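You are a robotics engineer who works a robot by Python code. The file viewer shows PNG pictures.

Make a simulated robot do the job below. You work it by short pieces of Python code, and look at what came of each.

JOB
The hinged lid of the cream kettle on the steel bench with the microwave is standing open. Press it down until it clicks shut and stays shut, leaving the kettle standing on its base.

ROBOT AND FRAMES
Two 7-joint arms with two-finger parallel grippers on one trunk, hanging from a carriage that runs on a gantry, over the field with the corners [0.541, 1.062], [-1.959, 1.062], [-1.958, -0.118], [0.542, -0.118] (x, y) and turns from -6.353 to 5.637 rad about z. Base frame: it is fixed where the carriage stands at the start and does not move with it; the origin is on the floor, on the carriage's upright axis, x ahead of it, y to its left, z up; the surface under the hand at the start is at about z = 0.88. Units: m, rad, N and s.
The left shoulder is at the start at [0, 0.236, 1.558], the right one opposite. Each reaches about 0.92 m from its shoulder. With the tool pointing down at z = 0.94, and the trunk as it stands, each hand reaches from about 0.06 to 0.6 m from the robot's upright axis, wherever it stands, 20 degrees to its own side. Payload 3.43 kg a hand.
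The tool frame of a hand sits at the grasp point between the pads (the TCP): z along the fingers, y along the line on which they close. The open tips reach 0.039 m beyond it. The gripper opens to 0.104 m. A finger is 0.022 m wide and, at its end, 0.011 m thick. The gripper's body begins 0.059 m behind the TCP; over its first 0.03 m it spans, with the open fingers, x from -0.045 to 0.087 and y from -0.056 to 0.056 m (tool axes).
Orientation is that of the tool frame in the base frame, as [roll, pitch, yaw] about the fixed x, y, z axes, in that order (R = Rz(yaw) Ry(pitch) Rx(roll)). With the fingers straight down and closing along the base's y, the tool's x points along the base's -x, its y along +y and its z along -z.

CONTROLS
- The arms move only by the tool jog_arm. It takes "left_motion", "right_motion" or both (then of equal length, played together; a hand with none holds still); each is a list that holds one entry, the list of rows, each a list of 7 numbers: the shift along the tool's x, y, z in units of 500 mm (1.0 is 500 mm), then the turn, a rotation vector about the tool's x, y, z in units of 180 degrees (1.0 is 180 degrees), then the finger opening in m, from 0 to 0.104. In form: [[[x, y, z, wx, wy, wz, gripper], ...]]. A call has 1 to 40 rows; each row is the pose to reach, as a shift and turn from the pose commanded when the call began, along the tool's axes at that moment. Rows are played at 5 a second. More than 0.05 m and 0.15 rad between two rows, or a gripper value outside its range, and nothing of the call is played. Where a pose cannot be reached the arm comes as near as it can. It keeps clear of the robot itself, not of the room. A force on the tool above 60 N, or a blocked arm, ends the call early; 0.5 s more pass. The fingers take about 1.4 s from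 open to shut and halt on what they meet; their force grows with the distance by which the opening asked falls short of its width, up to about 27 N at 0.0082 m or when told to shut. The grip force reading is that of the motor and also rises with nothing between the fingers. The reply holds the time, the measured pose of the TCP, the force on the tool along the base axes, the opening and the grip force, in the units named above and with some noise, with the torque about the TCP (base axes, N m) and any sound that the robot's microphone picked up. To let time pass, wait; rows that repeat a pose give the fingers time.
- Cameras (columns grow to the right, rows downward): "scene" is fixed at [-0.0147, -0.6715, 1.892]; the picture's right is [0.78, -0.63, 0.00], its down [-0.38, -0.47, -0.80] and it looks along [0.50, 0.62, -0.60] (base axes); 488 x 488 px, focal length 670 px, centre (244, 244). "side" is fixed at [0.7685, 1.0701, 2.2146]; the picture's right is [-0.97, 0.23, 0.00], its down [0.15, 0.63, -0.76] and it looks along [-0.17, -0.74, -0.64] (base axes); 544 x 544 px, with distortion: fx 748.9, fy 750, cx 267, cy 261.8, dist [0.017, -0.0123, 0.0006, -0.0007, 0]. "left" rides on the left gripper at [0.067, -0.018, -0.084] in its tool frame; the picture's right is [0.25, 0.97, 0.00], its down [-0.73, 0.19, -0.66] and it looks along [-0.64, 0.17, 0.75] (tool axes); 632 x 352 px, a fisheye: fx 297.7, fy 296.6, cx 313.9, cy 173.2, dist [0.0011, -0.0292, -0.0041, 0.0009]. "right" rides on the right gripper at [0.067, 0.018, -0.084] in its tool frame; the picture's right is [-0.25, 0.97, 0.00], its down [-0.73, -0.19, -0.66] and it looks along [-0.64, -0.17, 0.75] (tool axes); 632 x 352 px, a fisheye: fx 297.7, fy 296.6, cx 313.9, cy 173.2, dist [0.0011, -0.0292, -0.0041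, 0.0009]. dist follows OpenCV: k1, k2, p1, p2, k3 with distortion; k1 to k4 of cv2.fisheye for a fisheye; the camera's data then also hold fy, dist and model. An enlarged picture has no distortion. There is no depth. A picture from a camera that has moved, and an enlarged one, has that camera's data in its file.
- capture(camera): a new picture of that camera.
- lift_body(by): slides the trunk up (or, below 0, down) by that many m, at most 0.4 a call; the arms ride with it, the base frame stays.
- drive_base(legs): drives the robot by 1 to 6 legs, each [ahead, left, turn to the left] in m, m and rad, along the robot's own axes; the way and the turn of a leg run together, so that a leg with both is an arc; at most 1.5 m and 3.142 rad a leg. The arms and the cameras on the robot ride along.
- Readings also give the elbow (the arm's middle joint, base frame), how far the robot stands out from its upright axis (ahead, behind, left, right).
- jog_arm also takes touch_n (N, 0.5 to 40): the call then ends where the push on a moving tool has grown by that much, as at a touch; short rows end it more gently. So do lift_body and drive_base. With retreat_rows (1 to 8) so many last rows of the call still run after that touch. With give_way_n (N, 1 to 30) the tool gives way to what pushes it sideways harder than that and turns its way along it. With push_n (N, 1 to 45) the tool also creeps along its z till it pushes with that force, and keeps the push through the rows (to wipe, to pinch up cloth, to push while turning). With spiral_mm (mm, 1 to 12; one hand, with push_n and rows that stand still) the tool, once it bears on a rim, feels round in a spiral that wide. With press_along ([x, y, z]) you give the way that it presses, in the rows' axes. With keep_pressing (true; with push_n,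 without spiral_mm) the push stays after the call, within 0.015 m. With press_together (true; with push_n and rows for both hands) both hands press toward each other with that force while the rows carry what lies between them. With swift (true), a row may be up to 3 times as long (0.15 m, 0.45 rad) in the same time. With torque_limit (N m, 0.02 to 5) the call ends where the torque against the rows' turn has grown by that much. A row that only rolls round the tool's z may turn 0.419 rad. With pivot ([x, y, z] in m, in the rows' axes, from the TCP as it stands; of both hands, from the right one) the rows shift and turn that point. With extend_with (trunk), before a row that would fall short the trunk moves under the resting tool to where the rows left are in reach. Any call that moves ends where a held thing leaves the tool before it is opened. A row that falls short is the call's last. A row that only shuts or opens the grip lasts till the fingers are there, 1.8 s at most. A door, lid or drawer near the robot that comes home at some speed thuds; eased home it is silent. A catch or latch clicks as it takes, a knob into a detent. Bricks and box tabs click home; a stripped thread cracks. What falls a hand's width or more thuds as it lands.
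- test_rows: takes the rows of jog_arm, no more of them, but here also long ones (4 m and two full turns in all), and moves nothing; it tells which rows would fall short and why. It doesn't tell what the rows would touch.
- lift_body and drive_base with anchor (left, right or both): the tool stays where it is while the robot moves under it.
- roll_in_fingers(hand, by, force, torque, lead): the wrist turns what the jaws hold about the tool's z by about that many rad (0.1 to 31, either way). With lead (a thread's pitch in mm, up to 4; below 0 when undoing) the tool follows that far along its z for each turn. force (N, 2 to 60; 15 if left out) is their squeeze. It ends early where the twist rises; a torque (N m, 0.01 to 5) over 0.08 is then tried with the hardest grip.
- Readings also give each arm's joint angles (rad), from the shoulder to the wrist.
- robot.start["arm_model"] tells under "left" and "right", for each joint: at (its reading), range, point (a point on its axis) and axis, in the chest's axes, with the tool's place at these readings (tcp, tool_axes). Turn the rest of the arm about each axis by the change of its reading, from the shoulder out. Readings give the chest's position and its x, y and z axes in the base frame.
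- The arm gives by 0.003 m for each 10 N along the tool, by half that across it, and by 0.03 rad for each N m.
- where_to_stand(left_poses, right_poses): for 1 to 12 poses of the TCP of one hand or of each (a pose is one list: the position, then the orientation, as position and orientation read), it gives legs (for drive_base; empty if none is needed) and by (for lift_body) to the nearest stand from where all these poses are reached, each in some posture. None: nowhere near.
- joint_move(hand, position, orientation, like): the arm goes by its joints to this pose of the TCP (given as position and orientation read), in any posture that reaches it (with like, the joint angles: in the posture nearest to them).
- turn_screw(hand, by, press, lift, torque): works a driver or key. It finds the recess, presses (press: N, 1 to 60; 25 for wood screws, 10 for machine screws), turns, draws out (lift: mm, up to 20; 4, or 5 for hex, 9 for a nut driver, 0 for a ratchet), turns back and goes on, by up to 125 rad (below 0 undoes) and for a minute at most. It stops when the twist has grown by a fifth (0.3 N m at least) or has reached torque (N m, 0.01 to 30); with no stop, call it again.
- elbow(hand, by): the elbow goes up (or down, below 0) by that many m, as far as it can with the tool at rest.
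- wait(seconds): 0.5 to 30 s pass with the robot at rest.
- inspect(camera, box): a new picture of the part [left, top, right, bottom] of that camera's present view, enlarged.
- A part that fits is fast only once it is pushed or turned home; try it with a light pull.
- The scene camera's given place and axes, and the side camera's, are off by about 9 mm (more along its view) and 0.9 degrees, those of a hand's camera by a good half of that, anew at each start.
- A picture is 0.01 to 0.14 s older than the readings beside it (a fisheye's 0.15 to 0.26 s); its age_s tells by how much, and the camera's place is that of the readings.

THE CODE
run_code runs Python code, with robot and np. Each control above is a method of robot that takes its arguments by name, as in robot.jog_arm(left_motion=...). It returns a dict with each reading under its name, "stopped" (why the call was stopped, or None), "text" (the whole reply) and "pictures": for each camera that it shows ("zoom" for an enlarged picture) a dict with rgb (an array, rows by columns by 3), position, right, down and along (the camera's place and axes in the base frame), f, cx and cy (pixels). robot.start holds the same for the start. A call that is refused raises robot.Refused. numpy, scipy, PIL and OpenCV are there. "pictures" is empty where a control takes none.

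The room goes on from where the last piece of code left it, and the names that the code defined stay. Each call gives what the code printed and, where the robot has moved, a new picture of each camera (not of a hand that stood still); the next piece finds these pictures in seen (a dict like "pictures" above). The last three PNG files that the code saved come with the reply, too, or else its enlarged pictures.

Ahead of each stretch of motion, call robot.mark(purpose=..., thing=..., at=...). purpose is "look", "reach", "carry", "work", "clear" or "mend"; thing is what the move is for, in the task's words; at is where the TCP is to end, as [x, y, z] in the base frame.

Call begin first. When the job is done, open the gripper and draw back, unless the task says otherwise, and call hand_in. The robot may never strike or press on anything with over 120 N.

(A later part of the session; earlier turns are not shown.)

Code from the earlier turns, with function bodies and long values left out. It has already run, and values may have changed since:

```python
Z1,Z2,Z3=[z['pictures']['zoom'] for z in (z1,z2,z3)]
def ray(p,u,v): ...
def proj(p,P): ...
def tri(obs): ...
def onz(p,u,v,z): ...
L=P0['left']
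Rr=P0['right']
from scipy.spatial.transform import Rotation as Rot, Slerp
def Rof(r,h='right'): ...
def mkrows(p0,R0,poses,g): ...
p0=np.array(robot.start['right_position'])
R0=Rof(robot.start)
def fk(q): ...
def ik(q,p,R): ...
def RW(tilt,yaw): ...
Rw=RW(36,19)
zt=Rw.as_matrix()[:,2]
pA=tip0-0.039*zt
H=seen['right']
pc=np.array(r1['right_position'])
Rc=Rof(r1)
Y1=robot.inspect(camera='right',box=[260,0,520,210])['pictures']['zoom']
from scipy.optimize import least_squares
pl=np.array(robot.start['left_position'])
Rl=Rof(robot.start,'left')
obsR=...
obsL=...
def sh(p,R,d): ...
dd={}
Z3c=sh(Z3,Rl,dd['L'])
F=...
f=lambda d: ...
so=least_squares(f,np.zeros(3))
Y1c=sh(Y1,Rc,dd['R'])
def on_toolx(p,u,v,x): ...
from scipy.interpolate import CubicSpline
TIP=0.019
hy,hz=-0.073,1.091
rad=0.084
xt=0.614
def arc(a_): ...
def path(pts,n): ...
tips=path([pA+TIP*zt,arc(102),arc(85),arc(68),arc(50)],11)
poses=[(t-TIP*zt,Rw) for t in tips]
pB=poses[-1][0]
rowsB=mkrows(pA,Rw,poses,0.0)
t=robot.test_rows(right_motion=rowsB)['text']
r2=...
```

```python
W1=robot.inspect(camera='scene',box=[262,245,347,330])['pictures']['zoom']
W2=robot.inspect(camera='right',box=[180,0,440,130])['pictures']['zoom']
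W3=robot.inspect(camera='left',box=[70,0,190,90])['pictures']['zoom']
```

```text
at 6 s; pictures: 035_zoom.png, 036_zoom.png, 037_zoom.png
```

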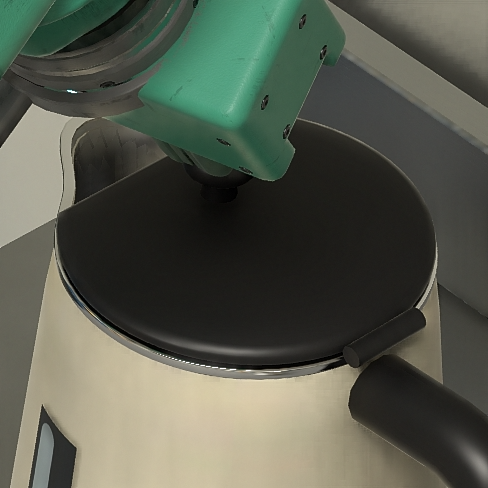

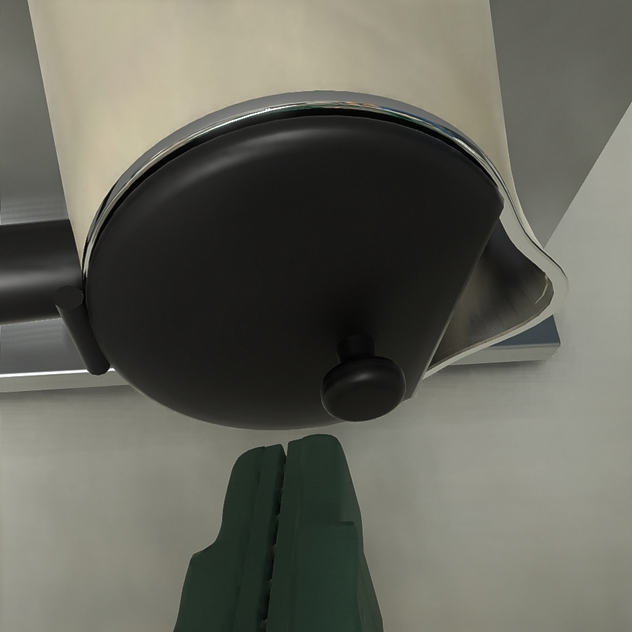

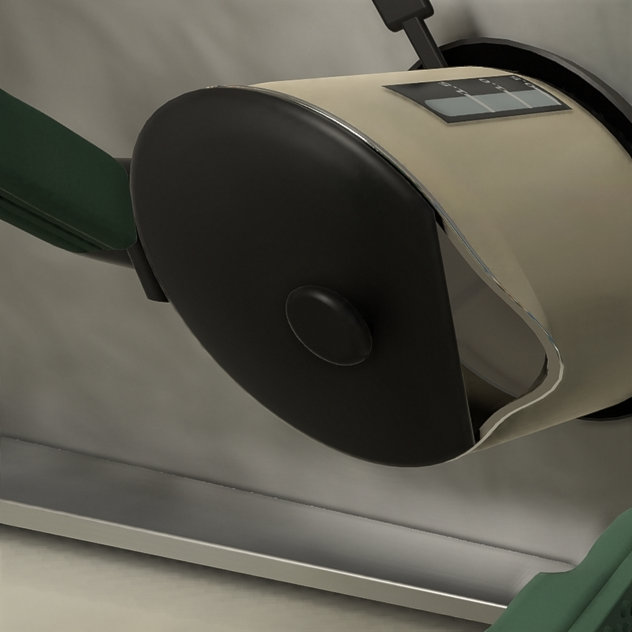

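```python
R2=Rof(r2);W2c=sh(W2,R2,dd['R']);W3c=sh(W3,Rl,dd['L'])
print('knob top',tri([(W2c,363,394),(W3c,326,325)]),'corner',tri([(W2c,502,207),(W3c,436,210)]))
tips=list(path([tips[-1],[xt,-0.006,1.136],[xt,0.0,1.112]],11))+[np.array([xt,0.0,z]) for z in np.arange(1.110,1.087,-0.0017)]
poses=[(t-TIP*zt,Rw) for t in tips];pC=poses[-1][0]
rowsC=mkrows(pB,Rw,poses,0.0)
t=robot.test_rows(right_motion=rowsC)['text'];print(t)
if 'every row' in t:
    robot.mark(purpose='work',thing='hinged lid of the cream kettle',at=(np.array([xt,0,1.10])-TIP*zt).tolist())
    r3=robot.jog_arm(right_motion=rowsC,touch_n=10);print(r3['text'])
    robot.inspect(camera='left',box=[70,0,190,90])
```

```text
knob top (array([0.6412, 0.0043, 1.1192]), [0.0, 0.0]) corner (array([0.6025, 0.0349, 1.0957]), [0.0014, 0.0014])
every row is in reach
time_s: 10.1
left_position: [0.6204, 0.2176, 1.3049]
left_orientation: [-3.141, 0.001, -3.141]
left_force: [0.7, 0.1, 0.0]
left_moment: [-0.01, 0.01, 0.0]
left_width: 0.104
left_finger_force: 0.1
left_joint angles: [-0.03, 0.874, -0.016, 1.204, 1.836, 2.871, 1.866]
left_elbow: [0.2703, 0.2261, 1.3746]
right_position: [0.6034, -0.0029, 1.1225]
right_orientation: [3.139, 0.627, -2.816]
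right_force: [-0.9, 0.1, -0.1]
right_moment: [0.03, 0.01, -0.01]
right_width: 0.0
right_finger_force: 26.2
right_joint angles: [-0.377, 0.127, 0.464, 1.115, 2.758, 1.271, 2.843]
right_elbow: [0.1298, -0.1842, 1.2807]
right joints allow a turn about the tool's z of: [0.175, -5.76]
trunk travel left (down, up): [-0.57, 0.07]
robot x, y, heading: [-0.0035, -0.0005, 0.001]
stands out: [0.678, 0.094, 0.309, 0.328]
chest position: [-0.0, -0.0003, 1.5559]
chest axes: [[1.0, 0.0001, 0.0], [-0.0001, 1.0, 0.0], [0.0, 0.0, 1.0]]
stopped in row 20 (right hand): the force on the tool changed by as much as was asked; the commanded pose now lies on the row's line, as far along as the tool got
at 10 s; pictures: scene, right, side, 040_zoom.png
```

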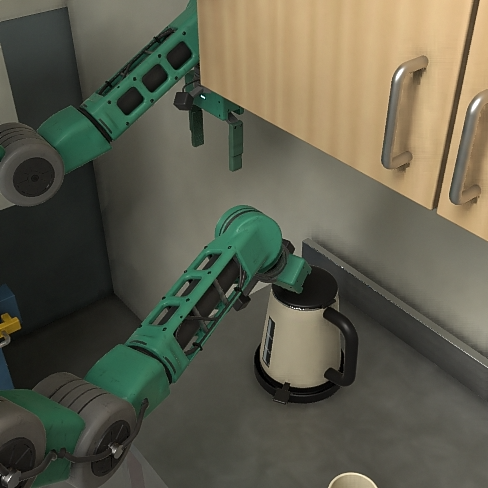

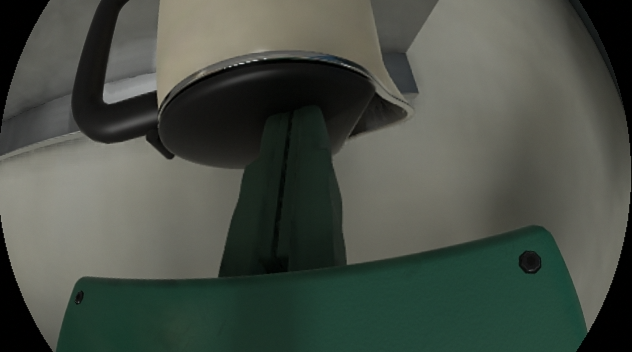

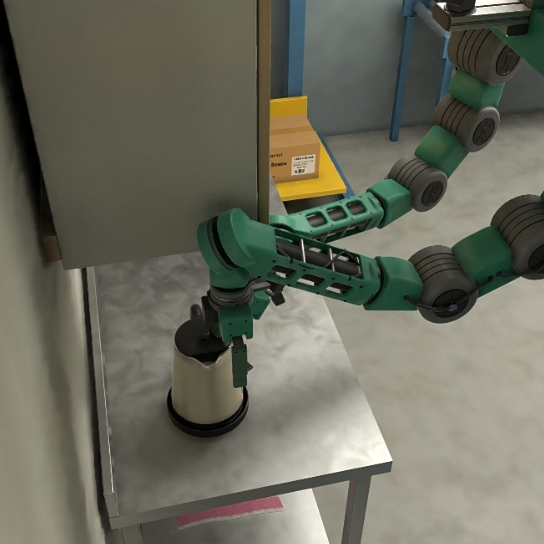

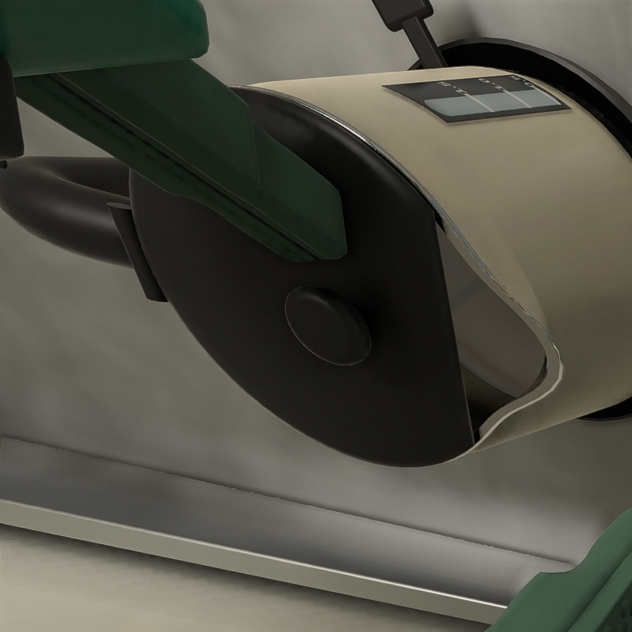

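```python
p3=np.array(r3['right_position']);R3=Rof(r3)
pE=np.array([0.455,-0.085,1.235]);RE=RW(25,14)
n=11;u=np.arange(1,n+1)/n;u=u*u*(3-2*u)
sl=Slerp([0,1],Rot.concatenate([R3,RE]));mid=p3-0.08*zt
poses=[((1-k)**2*p3+2*k*(1-k)*mid+k*k*pE,sl(k)) for k in u]
rowsE=mkrows(p3,R3,poses,[0,0,0]+[0.104]*(n-3))
t=robot.test_rows(right_motion=rowsE)['text'];print(t)
if 'every row' in t:
    robot.mark(purpose='clear',thing='hinged lid of the cream kettle',at=pE.tolist())
    r4=robot.jog_arm(right_motion=rowsE);print(r4['text'])
    robot.inspect(camera='left',box=[70,0,190,90])
    robot.inspect(camera='scene',box=[230,230,410,410])
    robot.inspect(camera='side',box=[130,270,300,440])
```

```text
every row is in reach
time_s: 12.7
left_position: [0.6203, 0.2175, 1.3049]
left_orientation: [-3.141, 0.001, -3.141]
left_force: [-0.3, 0.5, 1.2]
left_moment: [-0.02, 0.04, -0.01]
left_width: 0.104
left_finger_force: 0.1
left_joint angles: [-0.03, 0.874, -0.016, 1.204, 1.838, 2.871, 1.866]
left_elbow: [0.2703, 0.2261, 1.3746]
right_position: [0.455, -0.0867, 1.2346]
right_orientation: [3.138, 0.44, -2.895]
right_force: [-0.6, 0.1, -0.5]
right_moment: [0.0, -0.01, -0.03]
right_width: 0.1039
right_finger_force: 0.0
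right_joint angles: [-0.332, -0.384, 0.82, 1.653, 2.431, 2.028, 2.539]
right_elbow: [0.0364, -0.2213, 1.2749]
right joints allow a turn about the tool's z of: [0.524, -5.585]
trunk travel left (down, up): [-0.57, 0.07]
robot x, y, heading: [-0.0035, -0.0005, 0.001]
stands out: [0.678, 0.14, 0.309, 0.327]
chest position: [-0.0, -0.0003, 1.5561]
chest axes: [[1.0, 0.0, 0.0], [0.0, 1.0, 0.0], [0.0, 0.0, 1.0]]
at 13 s; pictures: scene, right, side, 044_zoom.png, 045_zoom.png, 046_zoom.png
```

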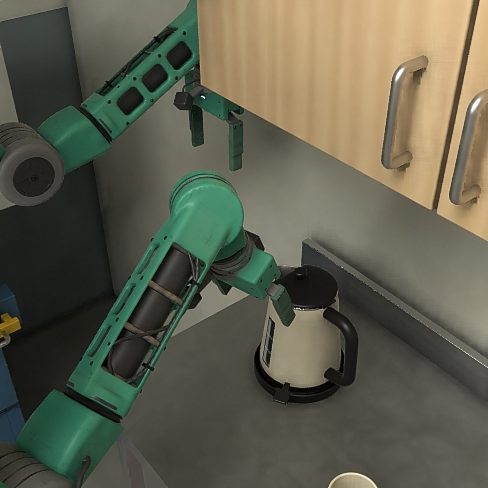

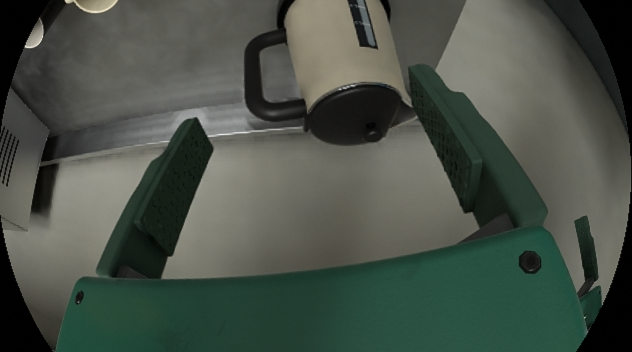

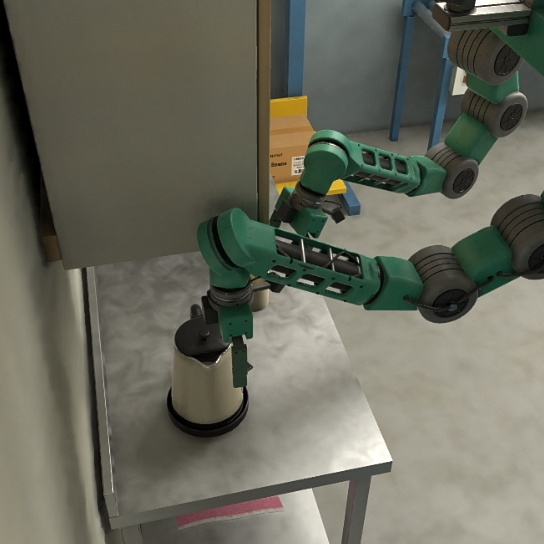

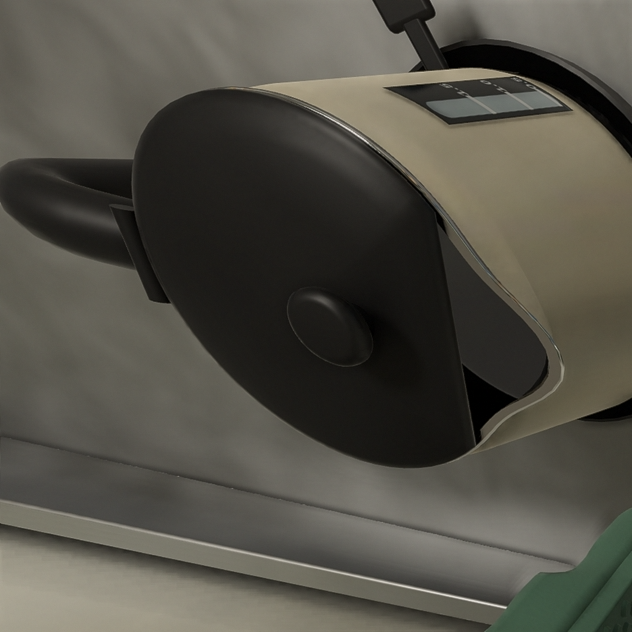

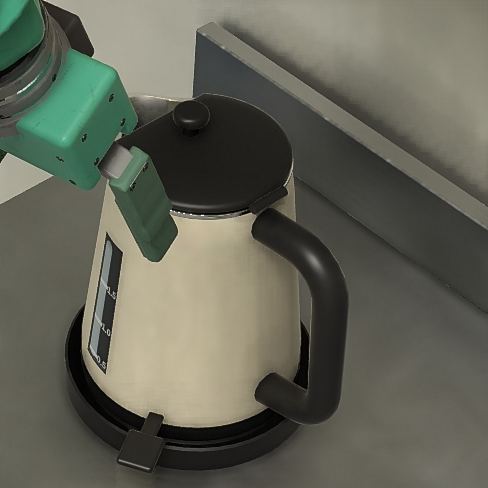

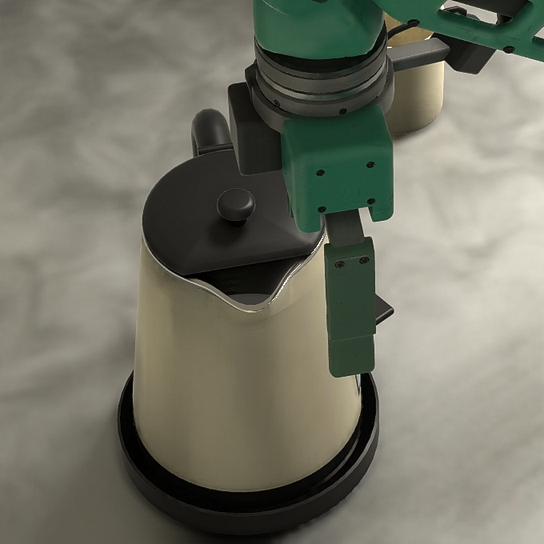

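Request:
hand_in()

```text
Handed in.
```

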